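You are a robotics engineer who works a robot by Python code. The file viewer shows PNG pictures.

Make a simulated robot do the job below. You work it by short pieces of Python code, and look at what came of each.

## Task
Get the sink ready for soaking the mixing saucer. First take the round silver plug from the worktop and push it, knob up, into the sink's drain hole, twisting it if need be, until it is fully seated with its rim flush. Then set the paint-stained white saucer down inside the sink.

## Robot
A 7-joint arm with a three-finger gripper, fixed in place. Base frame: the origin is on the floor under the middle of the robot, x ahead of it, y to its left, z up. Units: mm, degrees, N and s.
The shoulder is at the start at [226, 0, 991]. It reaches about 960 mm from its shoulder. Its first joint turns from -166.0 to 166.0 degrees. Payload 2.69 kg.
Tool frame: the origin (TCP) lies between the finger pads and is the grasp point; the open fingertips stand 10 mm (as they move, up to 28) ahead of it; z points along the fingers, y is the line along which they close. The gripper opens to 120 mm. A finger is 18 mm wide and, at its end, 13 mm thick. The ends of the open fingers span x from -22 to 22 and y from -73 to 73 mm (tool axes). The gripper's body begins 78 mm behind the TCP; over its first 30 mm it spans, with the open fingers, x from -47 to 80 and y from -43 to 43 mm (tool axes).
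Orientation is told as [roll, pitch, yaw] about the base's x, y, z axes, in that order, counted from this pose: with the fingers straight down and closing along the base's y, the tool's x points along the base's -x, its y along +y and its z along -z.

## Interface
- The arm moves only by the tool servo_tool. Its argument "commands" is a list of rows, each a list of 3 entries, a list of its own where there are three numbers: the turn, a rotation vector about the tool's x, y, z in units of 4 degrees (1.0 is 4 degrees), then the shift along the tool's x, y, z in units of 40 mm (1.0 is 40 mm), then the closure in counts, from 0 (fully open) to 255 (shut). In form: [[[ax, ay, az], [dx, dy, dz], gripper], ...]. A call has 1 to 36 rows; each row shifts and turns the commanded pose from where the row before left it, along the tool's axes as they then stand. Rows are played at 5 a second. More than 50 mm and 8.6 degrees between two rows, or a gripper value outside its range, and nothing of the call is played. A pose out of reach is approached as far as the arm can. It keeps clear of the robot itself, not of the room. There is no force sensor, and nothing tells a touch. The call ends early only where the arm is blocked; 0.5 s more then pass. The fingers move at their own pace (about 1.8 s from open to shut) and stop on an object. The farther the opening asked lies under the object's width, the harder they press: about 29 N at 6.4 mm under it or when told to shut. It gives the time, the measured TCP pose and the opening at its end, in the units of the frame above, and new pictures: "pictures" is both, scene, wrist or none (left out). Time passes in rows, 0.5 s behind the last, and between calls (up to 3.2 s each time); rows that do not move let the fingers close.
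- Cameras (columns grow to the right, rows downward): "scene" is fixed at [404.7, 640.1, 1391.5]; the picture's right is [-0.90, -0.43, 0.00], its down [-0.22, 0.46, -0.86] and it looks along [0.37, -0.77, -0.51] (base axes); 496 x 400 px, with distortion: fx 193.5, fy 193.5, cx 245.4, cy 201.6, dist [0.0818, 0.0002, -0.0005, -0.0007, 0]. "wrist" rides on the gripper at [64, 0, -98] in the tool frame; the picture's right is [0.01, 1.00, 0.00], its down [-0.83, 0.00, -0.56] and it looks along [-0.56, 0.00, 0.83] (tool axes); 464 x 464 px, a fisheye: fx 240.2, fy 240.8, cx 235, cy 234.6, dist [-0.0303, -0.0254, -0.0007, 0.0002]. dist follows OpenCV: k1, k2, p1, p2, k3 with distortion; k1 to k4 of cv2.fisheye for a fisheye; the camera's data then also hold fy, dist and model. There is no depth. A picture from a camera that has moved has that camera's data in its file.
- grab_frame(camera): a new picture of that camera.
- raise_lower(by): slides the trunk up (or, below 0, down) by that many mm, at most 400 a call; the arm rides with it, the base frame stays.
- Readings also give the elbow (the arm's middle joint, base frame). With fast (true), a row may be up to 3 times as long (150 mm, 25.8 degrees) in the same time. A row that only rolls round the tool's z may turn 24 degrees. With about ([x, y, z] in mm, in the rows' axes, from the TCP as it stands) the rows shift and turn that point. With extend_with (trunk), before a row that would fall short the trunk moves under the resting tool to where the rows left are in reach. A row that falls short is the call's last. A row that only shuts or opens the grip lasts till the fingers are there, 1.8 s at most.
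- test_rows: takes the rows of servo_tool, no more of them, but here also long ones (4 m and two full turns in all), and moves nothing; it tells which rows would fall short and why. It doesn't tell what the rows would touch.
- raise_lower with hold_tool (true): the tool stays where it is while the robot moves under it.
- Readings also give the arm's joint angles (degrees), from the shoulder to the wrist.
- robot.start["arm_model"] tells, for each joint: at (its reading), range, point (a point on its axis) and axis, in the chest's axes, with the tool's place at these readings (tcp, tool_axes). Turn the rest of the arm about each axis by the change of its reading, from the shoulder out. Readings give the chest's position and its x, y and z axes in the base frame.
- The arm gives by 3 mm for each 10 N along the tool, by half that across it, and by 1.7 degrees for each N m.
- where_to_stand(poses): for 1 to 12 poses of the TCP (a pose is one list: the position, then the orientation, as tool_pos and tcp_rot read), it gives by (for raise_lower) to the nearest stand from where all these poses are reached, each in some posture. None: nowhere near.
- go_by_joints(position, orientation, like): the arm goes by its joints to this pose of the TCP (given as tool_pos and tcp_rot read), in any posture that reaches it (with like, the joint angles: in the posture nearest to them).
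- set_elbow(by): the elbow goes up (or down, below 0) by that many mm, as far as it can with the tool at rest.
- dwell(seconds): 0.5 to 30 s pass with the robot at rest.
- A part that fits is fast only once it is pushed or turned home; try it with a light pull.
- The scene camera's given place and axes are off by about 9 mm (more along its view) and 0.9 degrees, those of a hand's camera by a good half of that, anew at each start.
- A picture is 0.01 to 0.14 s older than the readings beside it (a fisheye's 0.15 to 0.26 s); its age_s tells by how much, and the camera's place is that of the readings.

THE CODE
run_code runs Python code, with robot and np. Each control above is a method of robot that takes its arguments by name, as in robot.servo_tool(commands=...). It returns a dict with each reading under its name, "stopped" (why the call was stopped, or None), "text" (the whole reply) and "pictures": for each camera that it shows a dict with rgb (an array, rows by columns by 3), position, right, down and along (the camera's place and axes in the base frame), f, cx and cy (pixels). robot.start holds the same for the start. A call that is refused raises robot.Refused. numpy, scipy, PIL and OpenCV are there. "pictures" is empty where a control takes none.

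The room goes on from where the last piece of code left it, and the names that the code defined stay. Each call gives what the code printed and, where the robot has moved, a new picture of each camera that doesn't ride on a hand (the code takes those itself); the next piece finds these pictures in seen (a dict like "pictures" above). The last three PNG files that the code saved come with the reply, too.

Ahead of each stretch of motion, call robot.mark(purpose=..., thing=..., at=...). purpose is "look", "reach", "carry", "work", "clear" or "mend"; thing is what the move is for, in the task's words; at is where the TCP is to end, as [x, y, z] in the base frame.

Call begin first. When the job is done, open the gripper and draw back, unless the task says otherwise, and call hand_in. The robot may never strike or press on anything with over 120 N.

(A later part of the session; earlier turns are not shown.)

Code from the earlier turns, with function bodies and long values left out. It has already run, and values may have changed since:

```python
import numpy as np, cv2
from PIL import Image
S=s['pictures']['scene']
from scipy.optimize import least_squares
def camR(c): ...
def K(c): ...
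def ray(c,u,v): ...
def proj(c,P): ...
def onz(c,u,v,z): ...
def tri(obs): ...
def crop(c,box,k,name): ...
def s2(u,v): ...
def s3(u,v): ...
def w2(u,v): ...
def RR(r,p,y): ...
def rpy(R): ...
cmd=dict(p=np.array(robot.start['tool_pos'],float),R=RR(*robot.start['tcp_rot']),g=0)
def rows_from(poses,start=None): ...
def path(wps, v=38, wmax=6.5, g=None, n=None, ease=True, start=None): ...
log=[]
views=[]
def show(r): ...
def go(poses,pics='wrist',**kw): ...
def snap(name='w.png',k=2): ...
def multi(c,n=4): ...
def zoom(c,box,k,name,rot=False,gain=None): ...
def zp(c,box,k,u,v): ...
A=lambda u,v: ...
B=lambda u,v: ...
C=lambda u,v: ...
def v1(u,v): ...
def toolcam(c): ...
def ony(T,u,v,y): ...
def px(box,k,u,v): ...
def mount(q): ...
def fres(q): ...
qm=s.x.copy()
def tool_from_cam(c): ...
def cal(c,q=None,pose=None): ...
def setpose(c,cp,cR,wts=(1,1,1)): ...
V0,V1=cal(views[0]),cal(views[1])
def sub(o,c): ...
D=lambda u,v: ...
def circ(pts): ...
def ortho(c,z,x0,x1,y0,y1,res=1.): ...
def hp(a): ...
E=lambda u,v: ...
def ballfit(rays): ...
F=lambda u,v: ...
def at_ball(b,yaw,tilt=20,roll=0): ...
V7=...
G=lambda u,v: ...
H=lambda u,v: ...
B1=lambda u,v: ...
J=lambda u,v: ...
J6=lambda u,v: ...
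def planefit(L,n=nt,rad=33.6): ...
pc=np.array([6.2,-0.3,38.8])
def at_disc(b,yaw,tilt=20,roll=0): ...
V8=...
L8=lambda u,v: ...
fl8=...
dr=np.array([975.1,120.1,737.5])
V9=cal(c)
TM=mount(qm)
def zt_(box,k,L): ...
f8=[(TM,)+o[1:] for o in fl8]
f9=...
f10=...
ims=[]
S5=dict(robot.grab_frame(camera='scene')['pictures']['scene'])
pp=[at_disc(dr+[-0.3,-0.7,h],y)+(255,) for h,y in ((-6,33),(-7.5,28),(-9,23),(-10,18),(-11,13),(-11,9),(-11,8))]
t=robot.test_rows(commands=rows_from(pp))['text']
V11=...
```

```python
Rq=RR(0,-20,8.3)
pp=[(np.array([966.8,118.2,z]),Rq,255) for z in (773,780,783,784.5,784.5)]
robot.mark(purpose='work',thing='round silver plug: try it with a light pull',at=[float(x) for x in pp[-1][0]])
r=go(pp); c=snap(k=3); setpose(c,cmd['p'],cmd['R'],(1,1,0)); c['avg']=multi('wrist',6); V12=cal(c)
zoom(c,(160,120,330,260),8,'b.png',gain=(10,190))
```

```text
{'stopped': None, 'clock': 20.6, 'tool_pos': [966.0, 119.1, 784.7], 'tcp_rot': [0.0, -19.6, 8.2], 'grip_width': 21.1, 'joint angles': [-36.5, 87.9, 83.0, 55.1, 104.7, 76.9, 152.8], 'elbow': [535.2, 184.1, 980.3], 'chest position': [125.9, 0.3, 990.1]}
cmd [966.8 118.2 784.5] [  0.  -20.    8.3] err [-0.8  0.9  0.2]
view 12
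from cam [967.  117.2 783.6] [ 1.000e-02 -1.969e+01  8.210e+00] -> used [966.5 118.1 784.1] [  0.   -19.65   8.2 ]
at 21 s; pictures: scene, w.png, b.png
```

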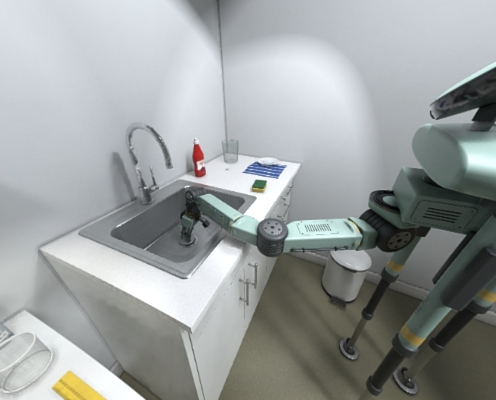

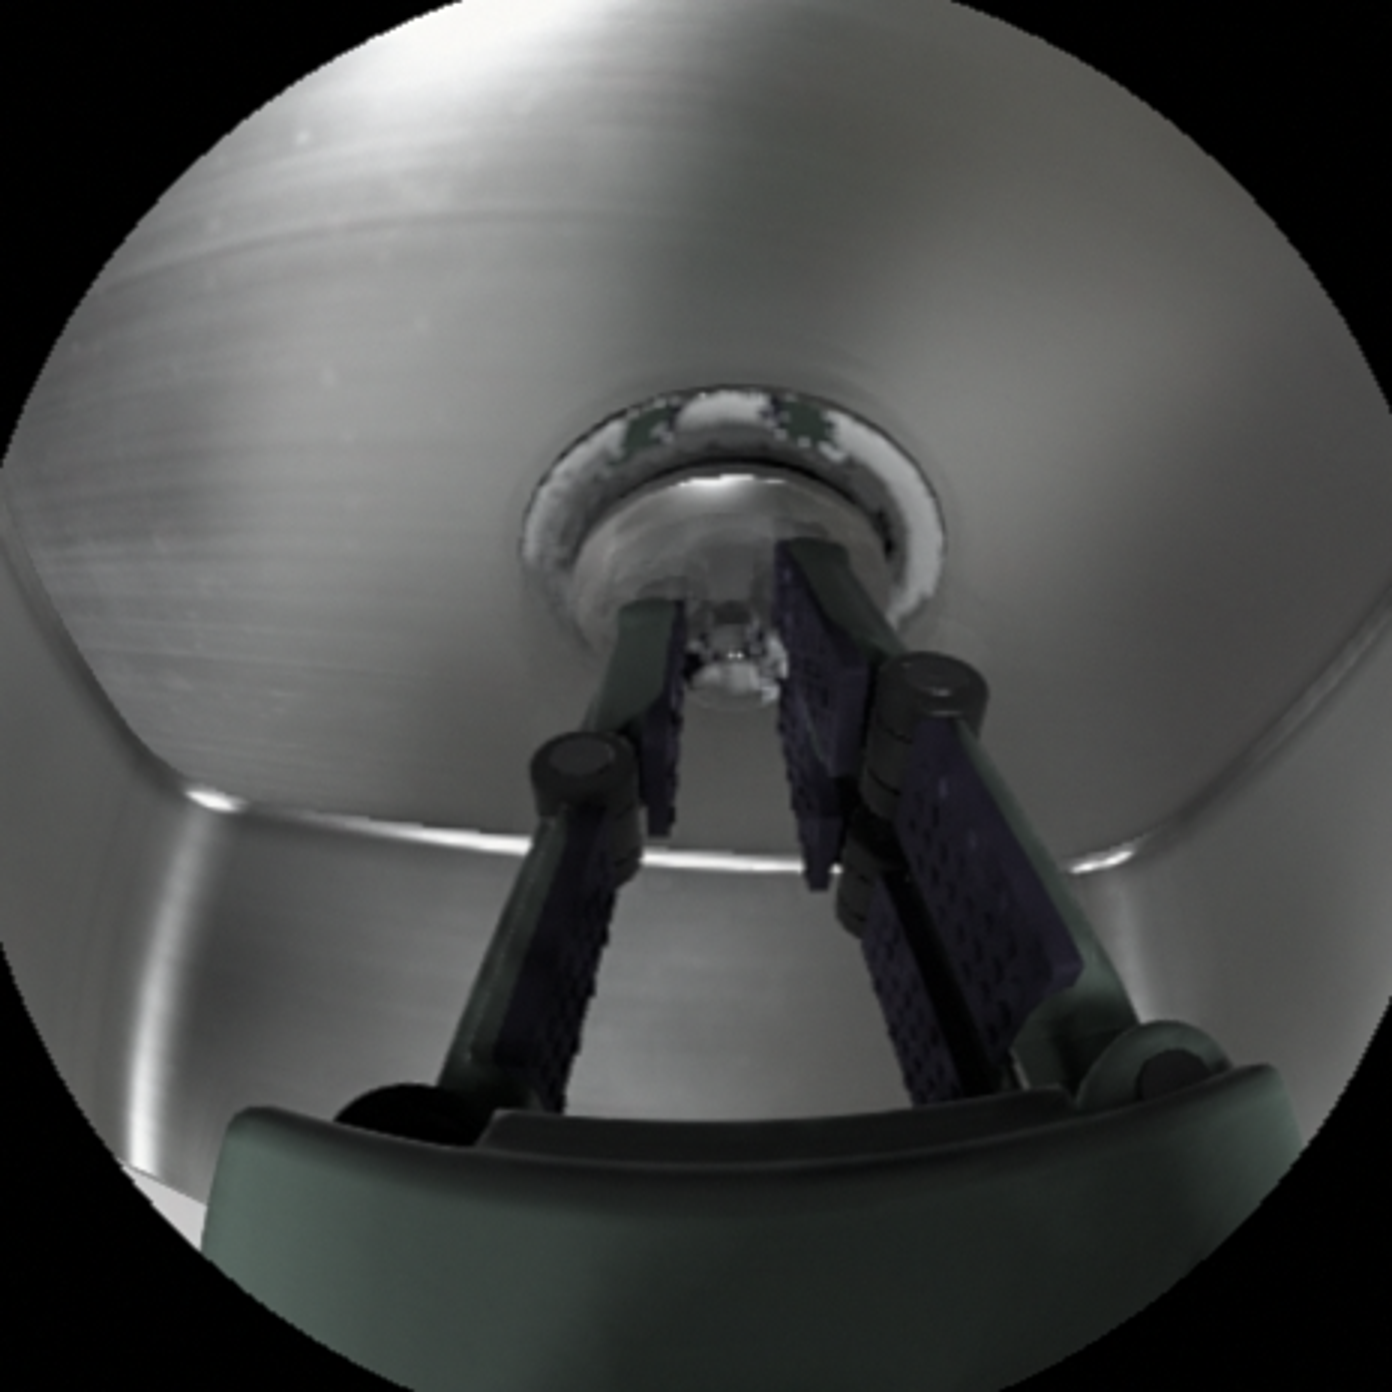

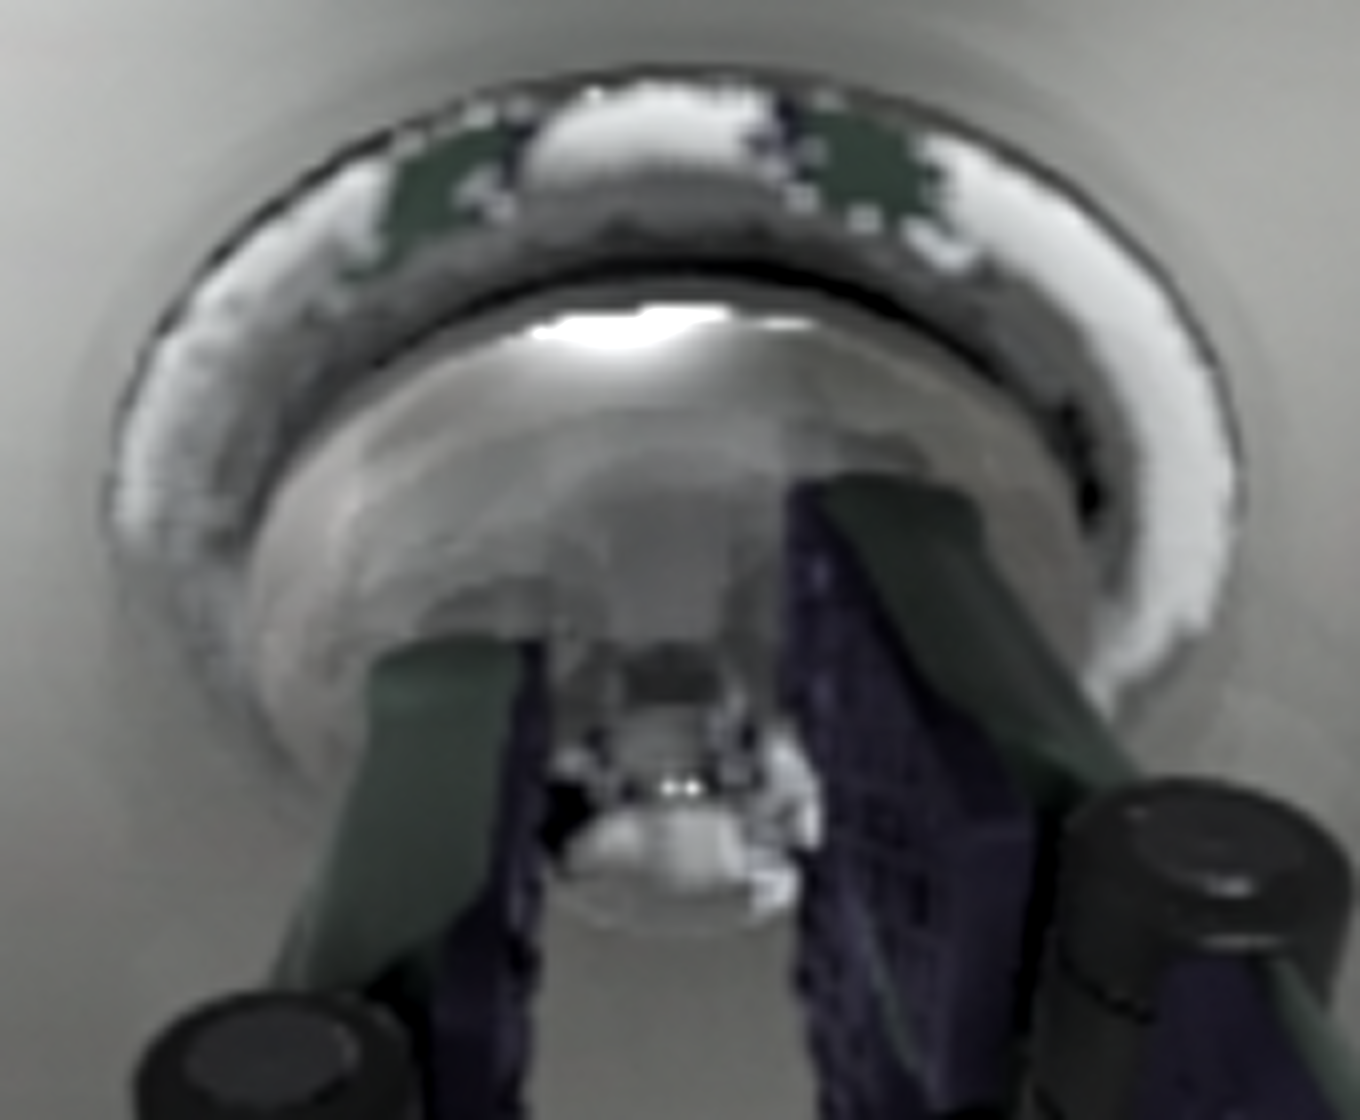

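```python
ims=[]
for V in (V1,V7,V8,V9,V11,V12):
    a=ortho(V,738,915,1035,60,180,.25); a=np.clip(a*1.5,0,255).astype(np.uint8).copy()
    for rr in (21,31.3,46.2): cv2.circle(a,(int((180-119.7)*4),int((1035-975.2)*4)),int(rr*4),(255,0,0),1)
    ims.append(a)
Image.fromarray(np.vstack([np.hstack(ims[:3]),np.hstack(ims[3:])])).save('a.png')
zoom(S,(170,225,206,255),28,'b.png',gain=(10,200))
zoom(views[0],(280,350,320,378),26,'c.png')
```

```text
at 21 s; pictures: a.png, b.png, c.png
```

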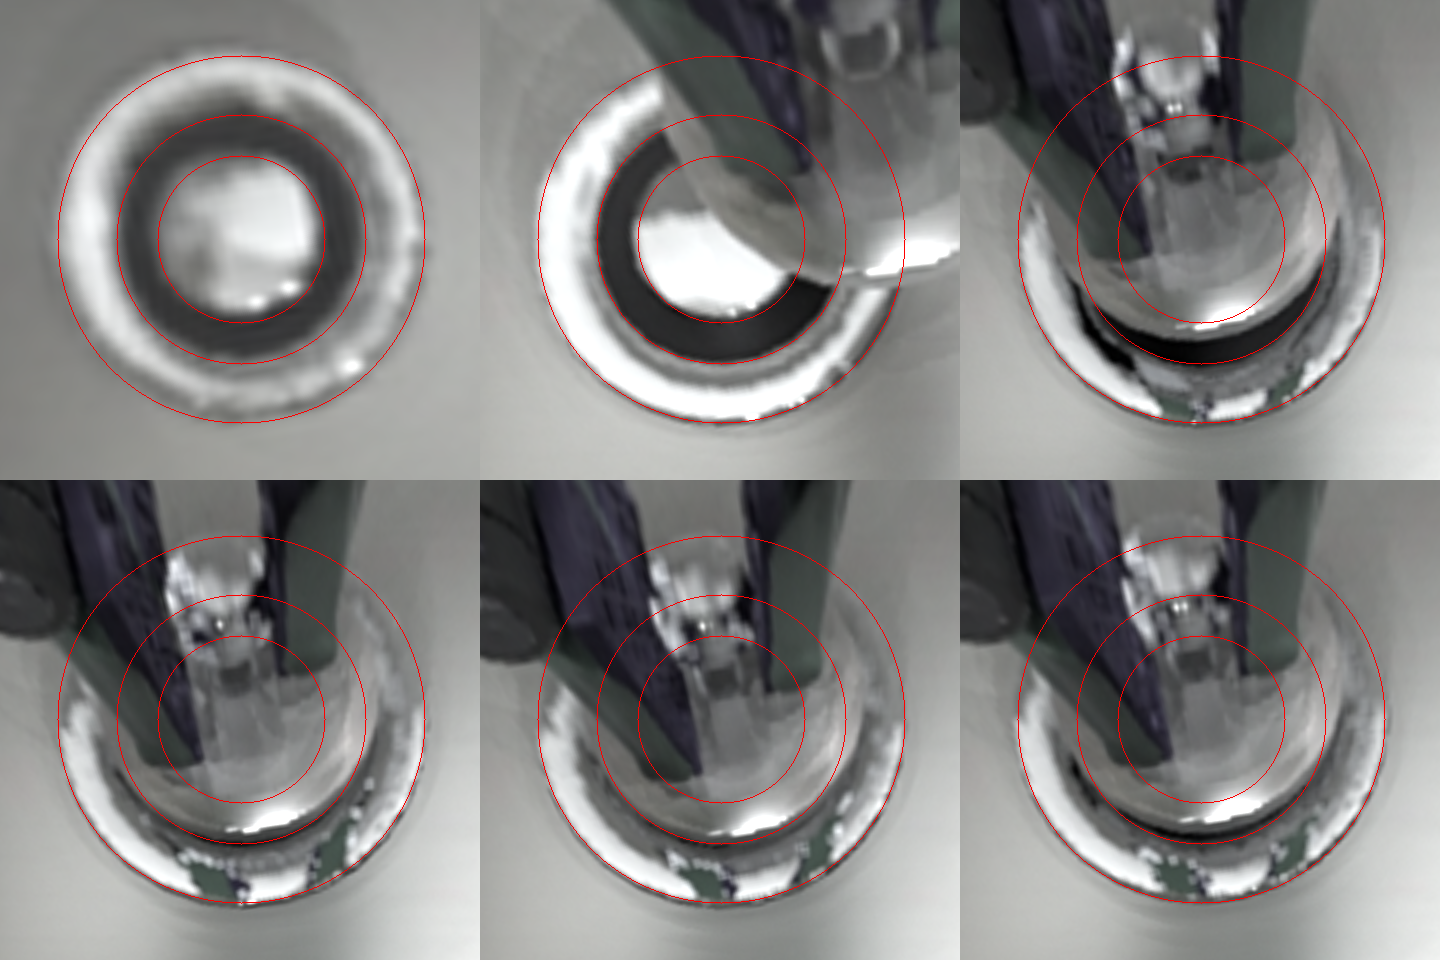

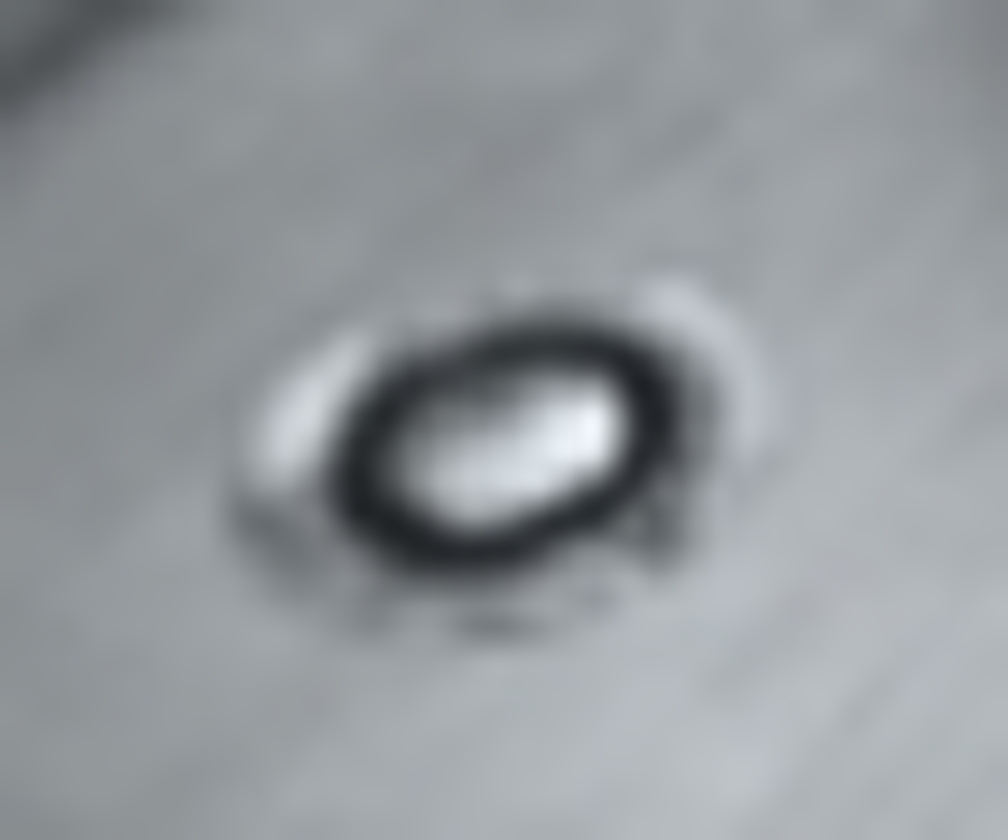

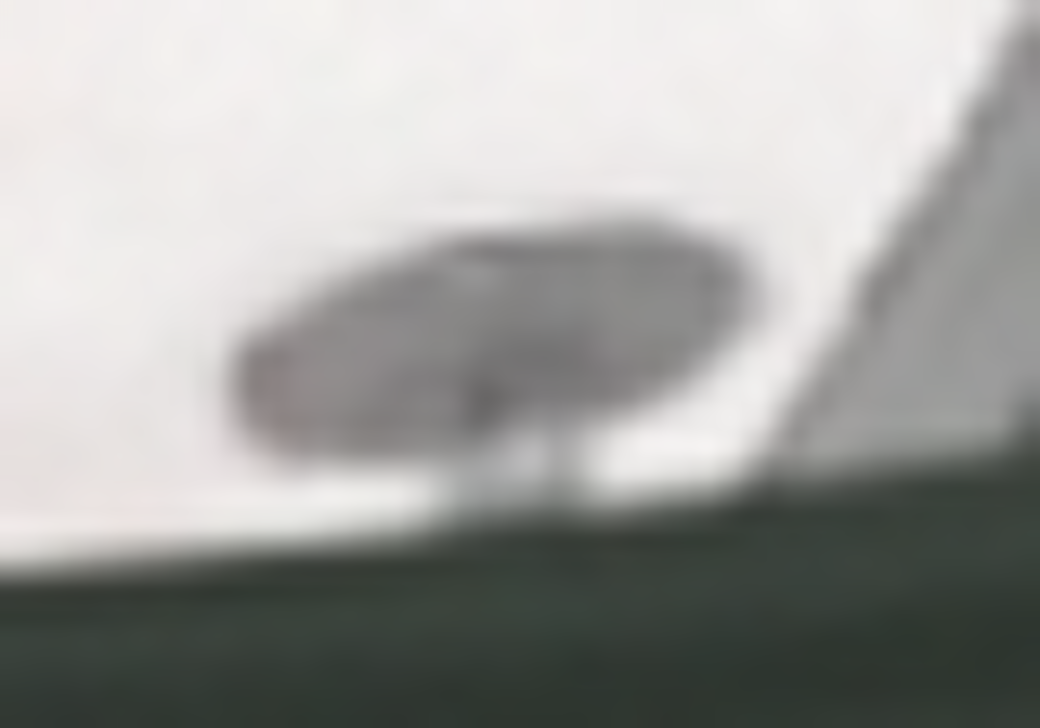

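```python
import time; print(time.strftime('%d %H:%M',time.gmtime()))
pp=[(np.array([966.8,118.2,z]),Rq,255) for z in (782,780.3,780.3)]
robot.mark(purpose='work',thing='round silver plug into the drain hole',at=[float(x) for x in pp[-1][0]])
r=go(pp); c=snap(k=3); setpose(c,cmd['p'],cmd['R'],(1,1,0)); c['avg']=multi('wrist',8); V13=cal(c)
zoom(c,(160,120,330,260),8,'b.png',gain=(10,190))
def prof(c,u0=238,u1=250,v0=118,v1=170): return c['avg'][v0:v1,u0:u1].mean((1,2))
import matplotlib; matplotlib.use('Agg'); import matplotlib.pyplot as plt
plt.figure(figsize=(12,6))
for i in (9,11,12,13): plt.plot(np.arange(118,170),prof(views[i]),'.-',label=str(i))
plt.legend(); plt.grid(); plt.savefig('a.png')
```

```text
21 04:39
{'stopped': None, 'clock': 21.4, 'tool_pos': [967.4, 117.7, 779.6], 'tcp_rot': [0.0, -19.6, 8.2], 'grip_width': 21.0, 'joint angles': [-36.5, 87.6, 83.1, 55.1, 104.9, 76.6, 152.8], 'elbow': [534.7, 184.6, 977.1], 'chest position': [125.8, 0.3, 990.2]}
cmd [966.8 118.2 780.3] [  0.  -20.    8.3] err [ 0.6 -0.5 -0.7]
view 13
from cam [966.1 117.2 781.2] [ -0.08 -19.72   8.22] -> used [966.7 117.4 780.4] [ -0.04 -19.66   8.21]
Traceback (most recent call last):
  File "code35", line 8, in <module>
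    import matplotlib; matplotlib.use('Agg'); import matplotlib.pyplot as plt
    ^^^^^^^^^^^^^^^^^
ModuleNotFoundError: No module named 'matplotlib'
at 21 s; pictures: scene, w.png, b.png
```

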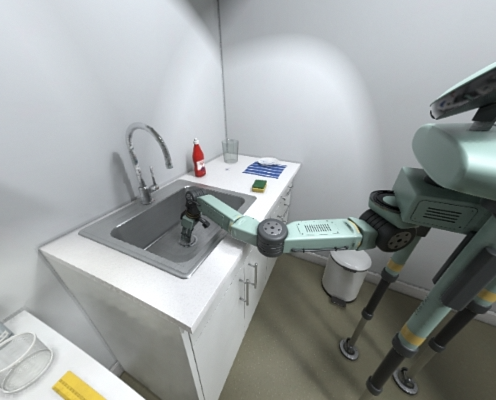

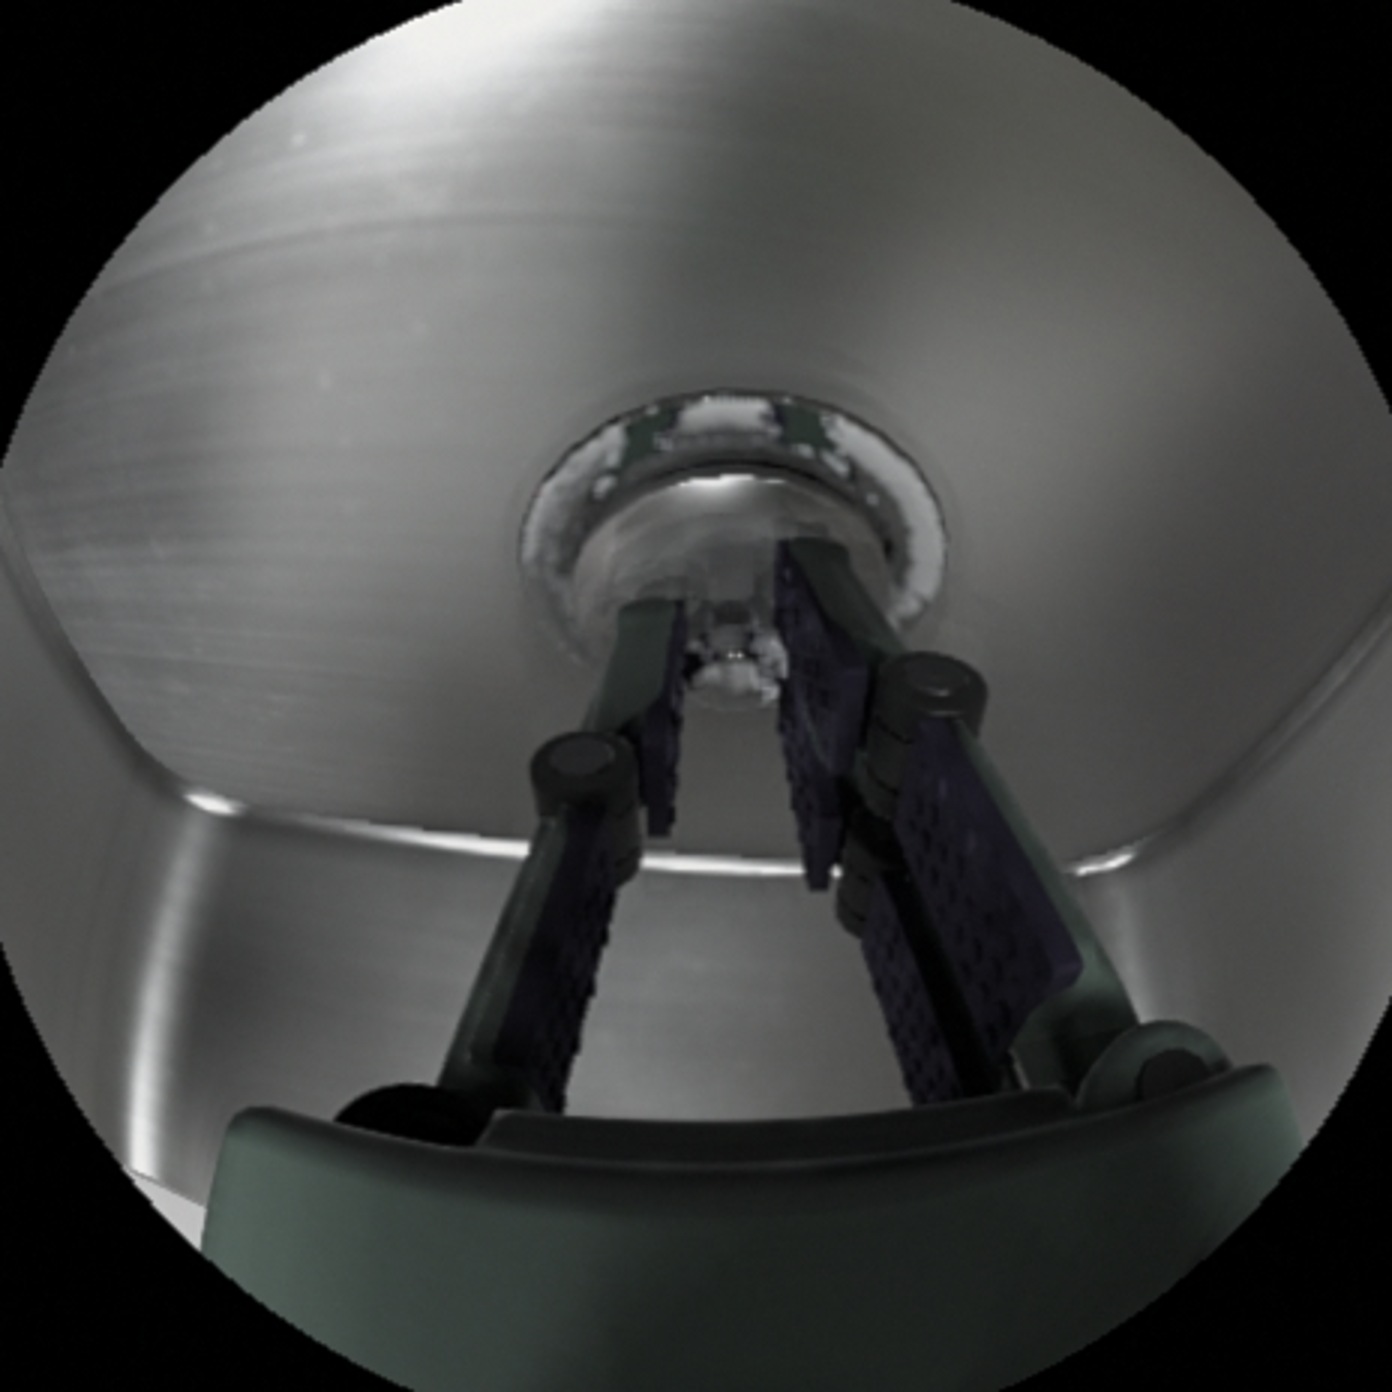

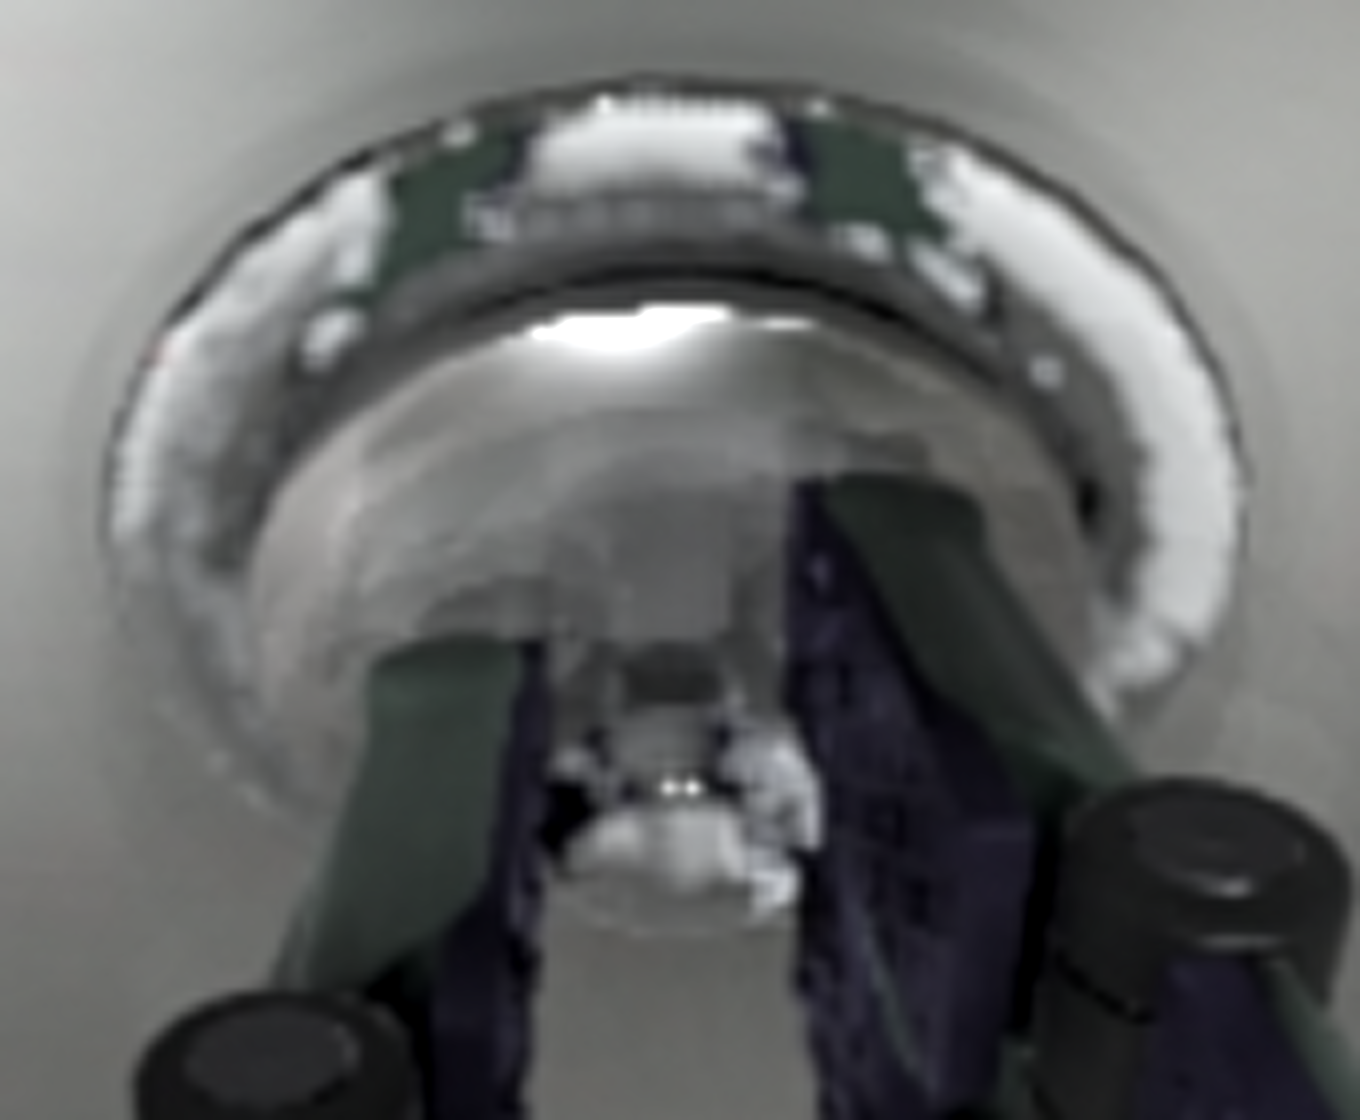

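```python
from scipy.ndimage import map_coordinates, gaussian_filter
def flange_fit(c,q0,angs=np.arange(-85,86,3),show_=False):
    n_=c['R'].T@np.array([0,0,1.]); e2=np.array([0,1.,0]); e2=e2-n_*(e2@n_); e2/=np.linalg.norm(e2); e1=np.cross(n_,e2); e1*=np.sign(e1[0])
    g=c['avg'].mean(2); q=np.array(q0,float)
    for it in range(3):
        L=[]
        for a in np.radians(angs):
            dirv=np.cos(a)*e1+np.sin(a)*e2; rr=np.arange(44.3,48.6,.1)
            uv=proj(TM,q+rr[:,None]*dirv); pr=map_coordinates(g,[uv[:,1],uv[:,0]],order=3)
            i=np.argmin(pr)
            if 2<i<len(rr)-3 and pr[-1]-pr[i]>8: L.append((TM,*uv[i]))
        def f(q):
            out=[]
            for c_,u,v in L:
                d_=ray(c_,u,v); P=c_['position']+d_*((q[:3]-c_['position'])@n_)/(d_@n_); out.append(np.linalg.norm(P-q[:3])-45.8)
            return out
        s=least_squares(f,q,loss='soft_l1',f_scale=.2); q=s.x
    return q,np.array([-q@e1,q@e2,q@n_]),len(L),s.fun.std()
for i,q0 in ((8,[11.4,-.4,52.8]),(9,[9.1,-.4,44.7]),(10,[10.6,-2.1,41.9]),(11,[6.5,1,42]),(12,[8,-.3,44]),(13,[7.5,-.3,42.5])):
    q,w_,n,e=flange_fit(views[i],q0); print(i,q.round(2),'fwd,left,up',w_.round(2),n,round(e,2),'world',(views[i]['p']+views[i]['R']@q).round(1))
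```

```text
8 [11.43 -0.15 52.02] fwd,left,up [ 7.01e+00 -3.00e-02 -5.28e+01] 53 0.18 world [974.9 119.9 737.8]
9 [ 8.99 -0.3  43.38] fwd,left,up [  6.88  -0.23 -43.76] 54 0.18 world [974.3 119.2 738.5]
10 [10.53 -1.84 42.4 ] fwd,left,up [  5.13  -1.49 -43.39] 56 0.27 world [974.7 121.  737.6]
11 [ 6.31  1.42 42.14] fwd,left,up [  8.69   1.52 -41.71] 53 0.19 world [974.3 119.9 738.2]
12 [ 7.26  0.15 43.3 ] fwd,left,up [  7.72   0.15 -43.22] 53 0.16 world [974.1 119.4 740.9]
13 [ 6.69  0.15 41.72] fwd,left,up [  7.74   0.12 -41.54] 55 0.2 world [974.4 118.6 738.9]
at 21 s; pictures: none, as the robot has not moved
```

```python
pf=np.array([6.7,0.1,41.7]); piv=cmd['p']+cmd['R']@pf; print(piv)
def at_piv(h,yaw,off=(0,0),tilt=20):
    R=RR(0,-tilt,yaw); return (piv+[off[0],off[1],h]-R@pf,R,255)
pp=[at_piv(h,y) for h,y in ((-3,10),(-5,15),(-5,21),(-5,27),(-5,33),(-5,39),(-5,45),(-5,51),(-5,57),(-5,60),(-5,60))]
t=robot.test_rows(commands=rows_from(pp))['text']; print(t)
def look(q0=pf,w=(1,1,0)):
    c=snap(k=3); setpose(c,cmd['p'],cmd['R'],w); c['avg']=multi('wrist',8); zoom(c,(160,120,330,260),8,'b.png',gain=(10,190))
    q,w_,n,e=flange_fit(c,q0); print('flange',q.round(2),'fwd,left,up',w_.round(2),n,round(e,2),'world',(c['p']+c['R']@q).round(1)); return c
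if 'every row' in t:
    robot.mark(purpose='work',thing='round silver plug: twist it home',at=[float(x) for x in pp[-1][0]])
    r=go(pp); c=look()
```

```text
[974.6684231  119.4489373  738.82328275]
every row is in reach
{'stopped': None, 'clock': 23.8, 'tool_pos': [970.2, 115.9, 780.1], 'tcp_rot': [0.2, -20.1, 59.6], 'grip_width': 20.5, 'joint angles': [-22.0, 90.1, 87.6, 36.8, 111.3, 86.4, 105.1], 'elbow': [569.7, 102.3, 989.5], 'chest position': [125.2, -0.1, 989.2]}
cmd [970.8 112.5 775.3] [  0. -20.  60.] err [-0.6  3.4  4.8]
view 14
from cam [969.7 114.5 781. ] [ 4.000e-02 -2.012e+01  5.974e+01] -> used [970.  115.2 780.5] [  0.12 -20.11  59.67]
flange [ 7.55 -0.89 42.09] fwd,left,up [  7.38  -0.81 -42.12] 42 0.22 world [974.4 121.1 738.4]
at 24 s; pictures: scene, w.png, b.png
```

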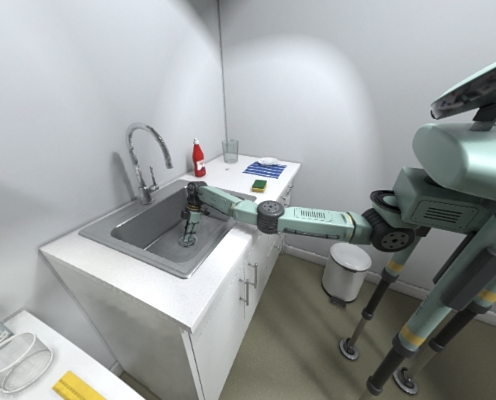

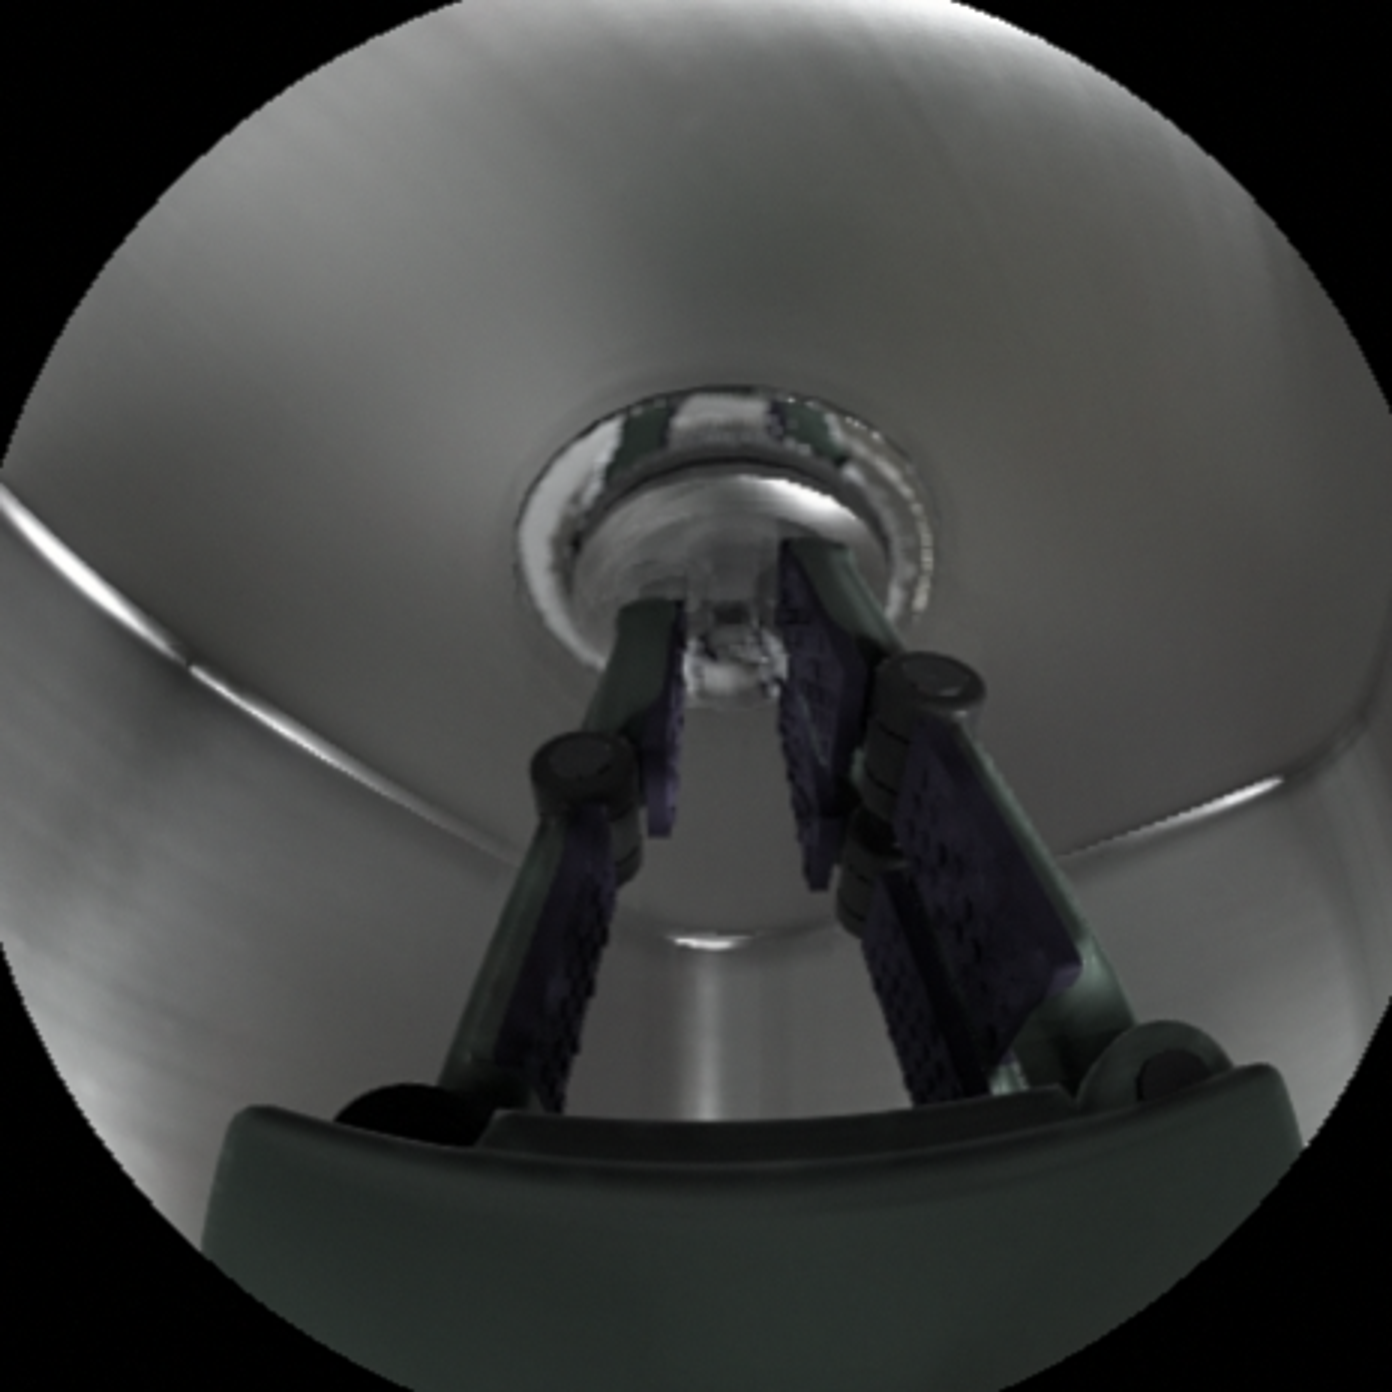

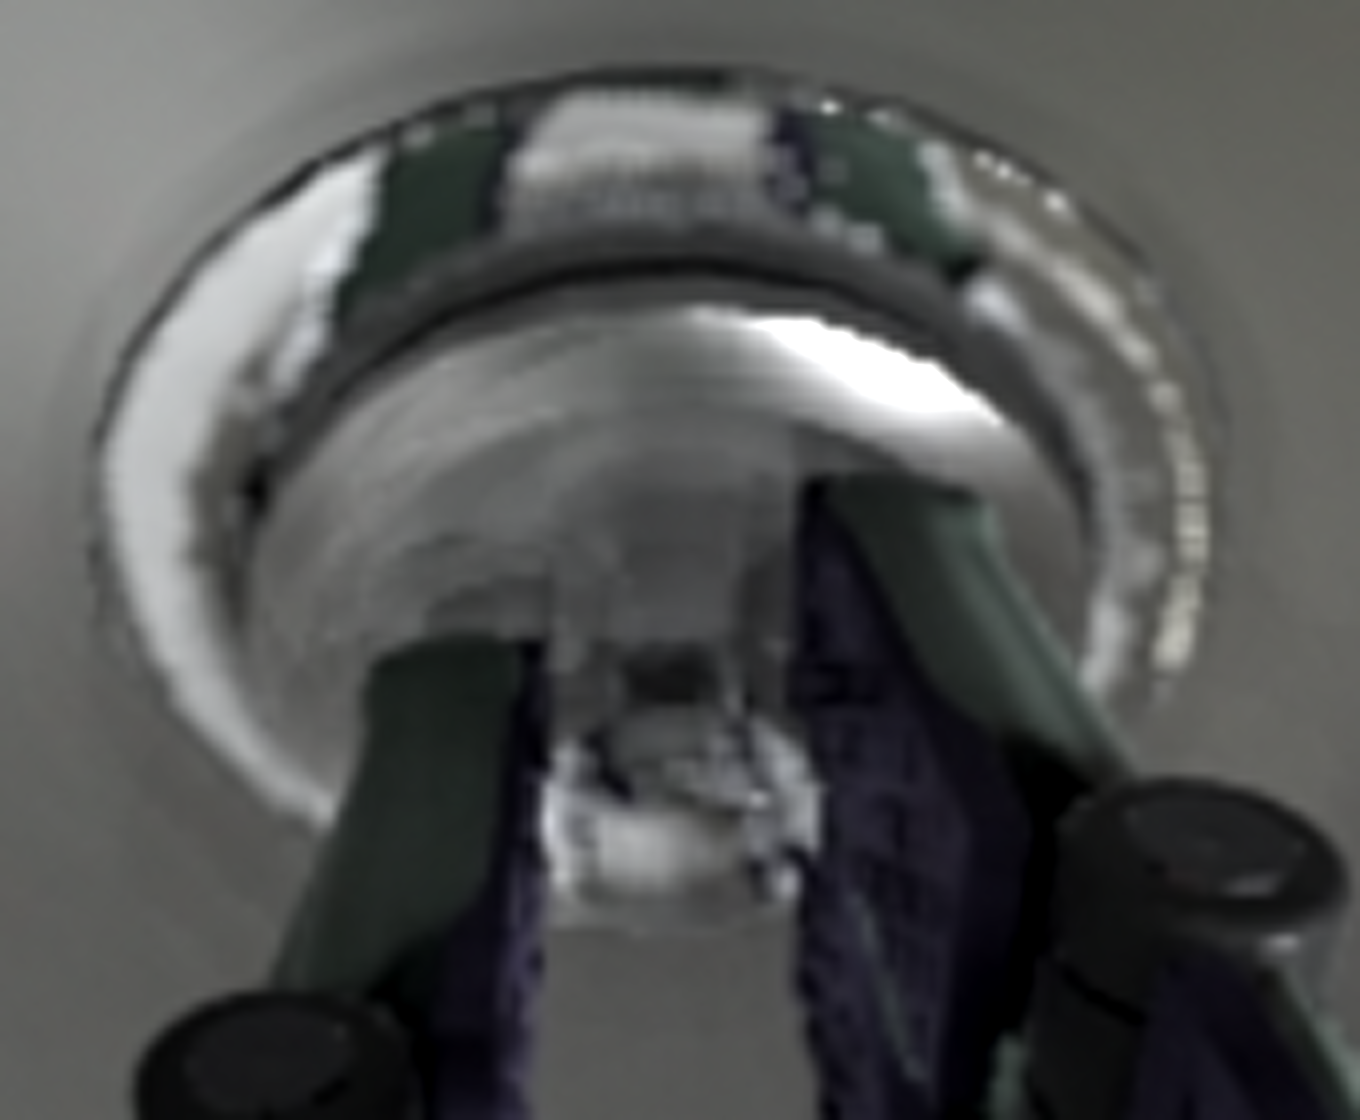

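```python
pp=[at_piv(h,y,(0,0.5)) for h,y in ((-5,57),(-5,51),(-5,44),(-5,37),(-5,30),(-5,23),(-5,16),(-5,9),(-5,2),(-5,-4),(-5,-7),(-9,-7),(-13,-7),(-17,-7),(-17,-7))]
t=robot.test_rows(commands=rows_from(pp))['text']; print(t)
if 'every row' in t:
    robot.mark(purpose='work',thing='round silver plug: twist and push it home',at=[float(x) for x in pp[-1][0]])
    r=go(pp); c=look()
```

```text
every row is in reach
{'stopped': None, 'clock': 26.8, 'tool_pos': [965.1, 119.9, 779.9], 'tcp_rot': [0.6, -20.0, -6.7], 'grip_width': 20.6, 'joint angles': [-37.6, 88.1, 83.1, 53.9, 99.3, 74.9, 170.4], 'elbow': [532.1, 193.3, 976.6], 'chest position': [123.6, 0.4, 983.3]}
cmd [966.7 120.8 763.3] [  0. -20.  -7.] err [-1.6 -0.9 16.6]
view 15
from cam [963.8 117.8 780.6] [  0.42 -20.02  -6.69] -> used [964.4 118.9 780.3] [  0.51 -20.01  -6.69]
flange [ 5.97  0.71 41.83] fwd,left,up [  8.7    1.05 -41.34] 54 0.17 world [973.2 118.9 738.9]
at 27 s; pictures: scene, w.png, b.png
```

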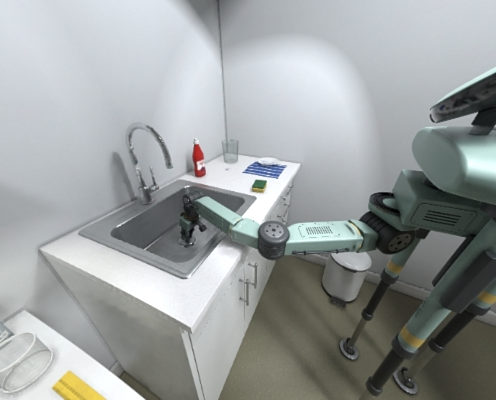

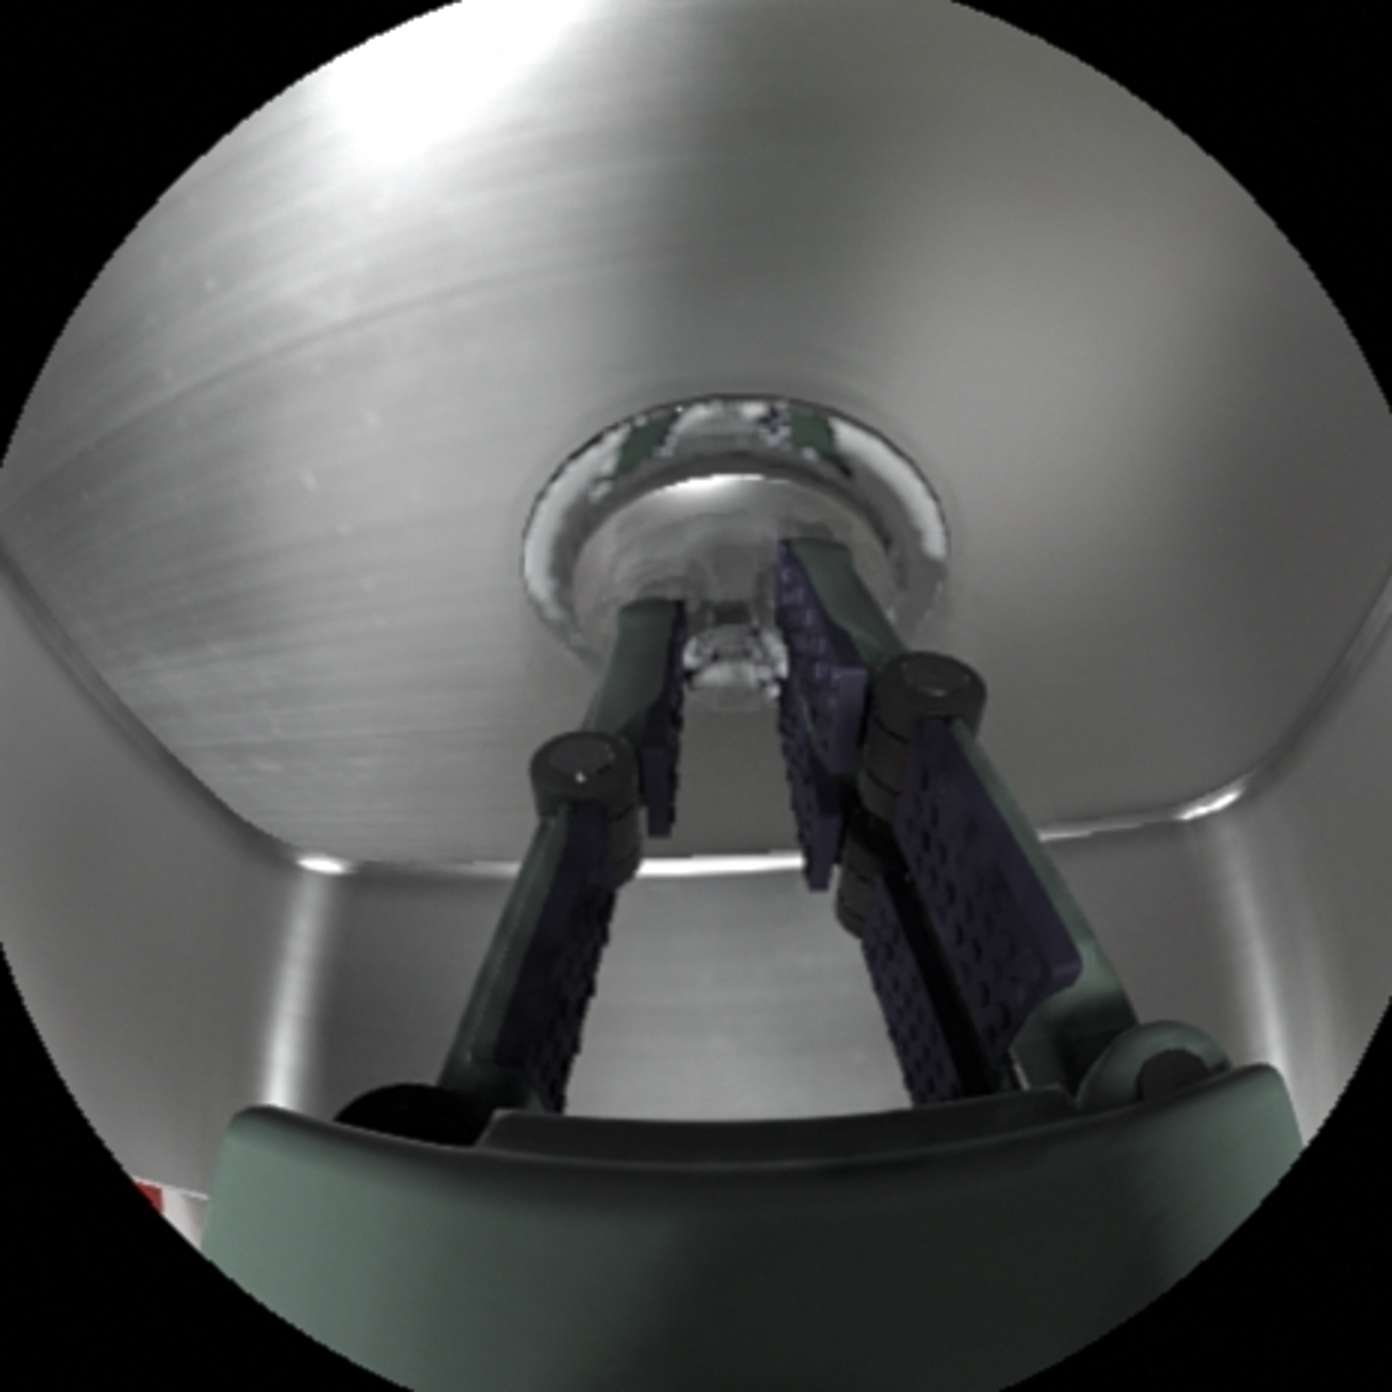

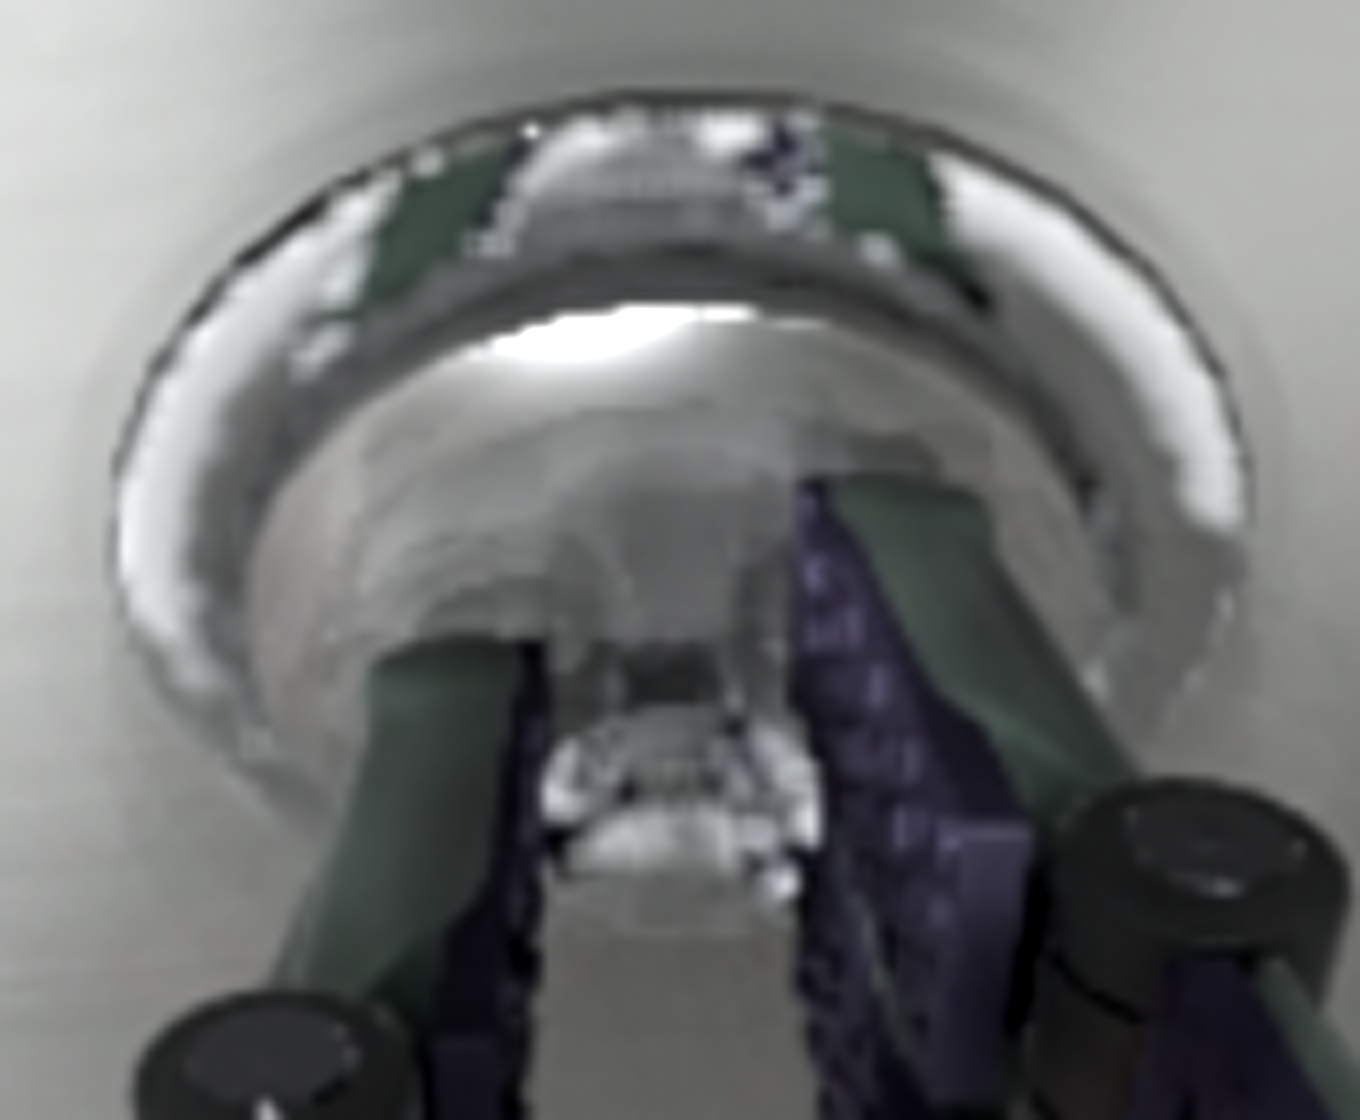

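```python
pp=[at_piv(h,-6,(0,0.3)) for h in (-10,-4,-1,0.5,1.5,2.5,2.5,2.5,2.5,2.5)]
robot.mark(purpose='work',thing='round silver plug: try it with a light pull',at=[float(x) for x in pp[-1][0]])
r=go(pp); c=look()
```

```text
{'stopped': None, 'clock': 28.9, 'tool_pos': [966.1, 120.8, 782.1], 'tcp_rot': [-0.1, -19.9, -6.1], 'grip_width': 20.6, 'joint angles': [-37.9, 88.4, 82.8, 53.8, 98.7, 75.2, 170.1], 'elbow': [534.7, 191.7, 977.0], 'chest position': [126.1, -0.5, 981.9]}
cmd [966.7 120.5 782.8] [  0. -20.  -6.] err [-0.6  0.3 -0.7]
view 16
from cam [966.1 120.4 783. ] [ -0.16 -19.99  -6.08] -> used [966.1 120.6 782.5] [ -0.13 -19.94  -6.09]
flange [ 6.93 -0.83 42.98] fwd,left,up [  8.15  -0.92 -42.77] 54 0.13 world [974.1 118.8 739.8]
at 29 s; pictures: scene, w.png, b.png
```

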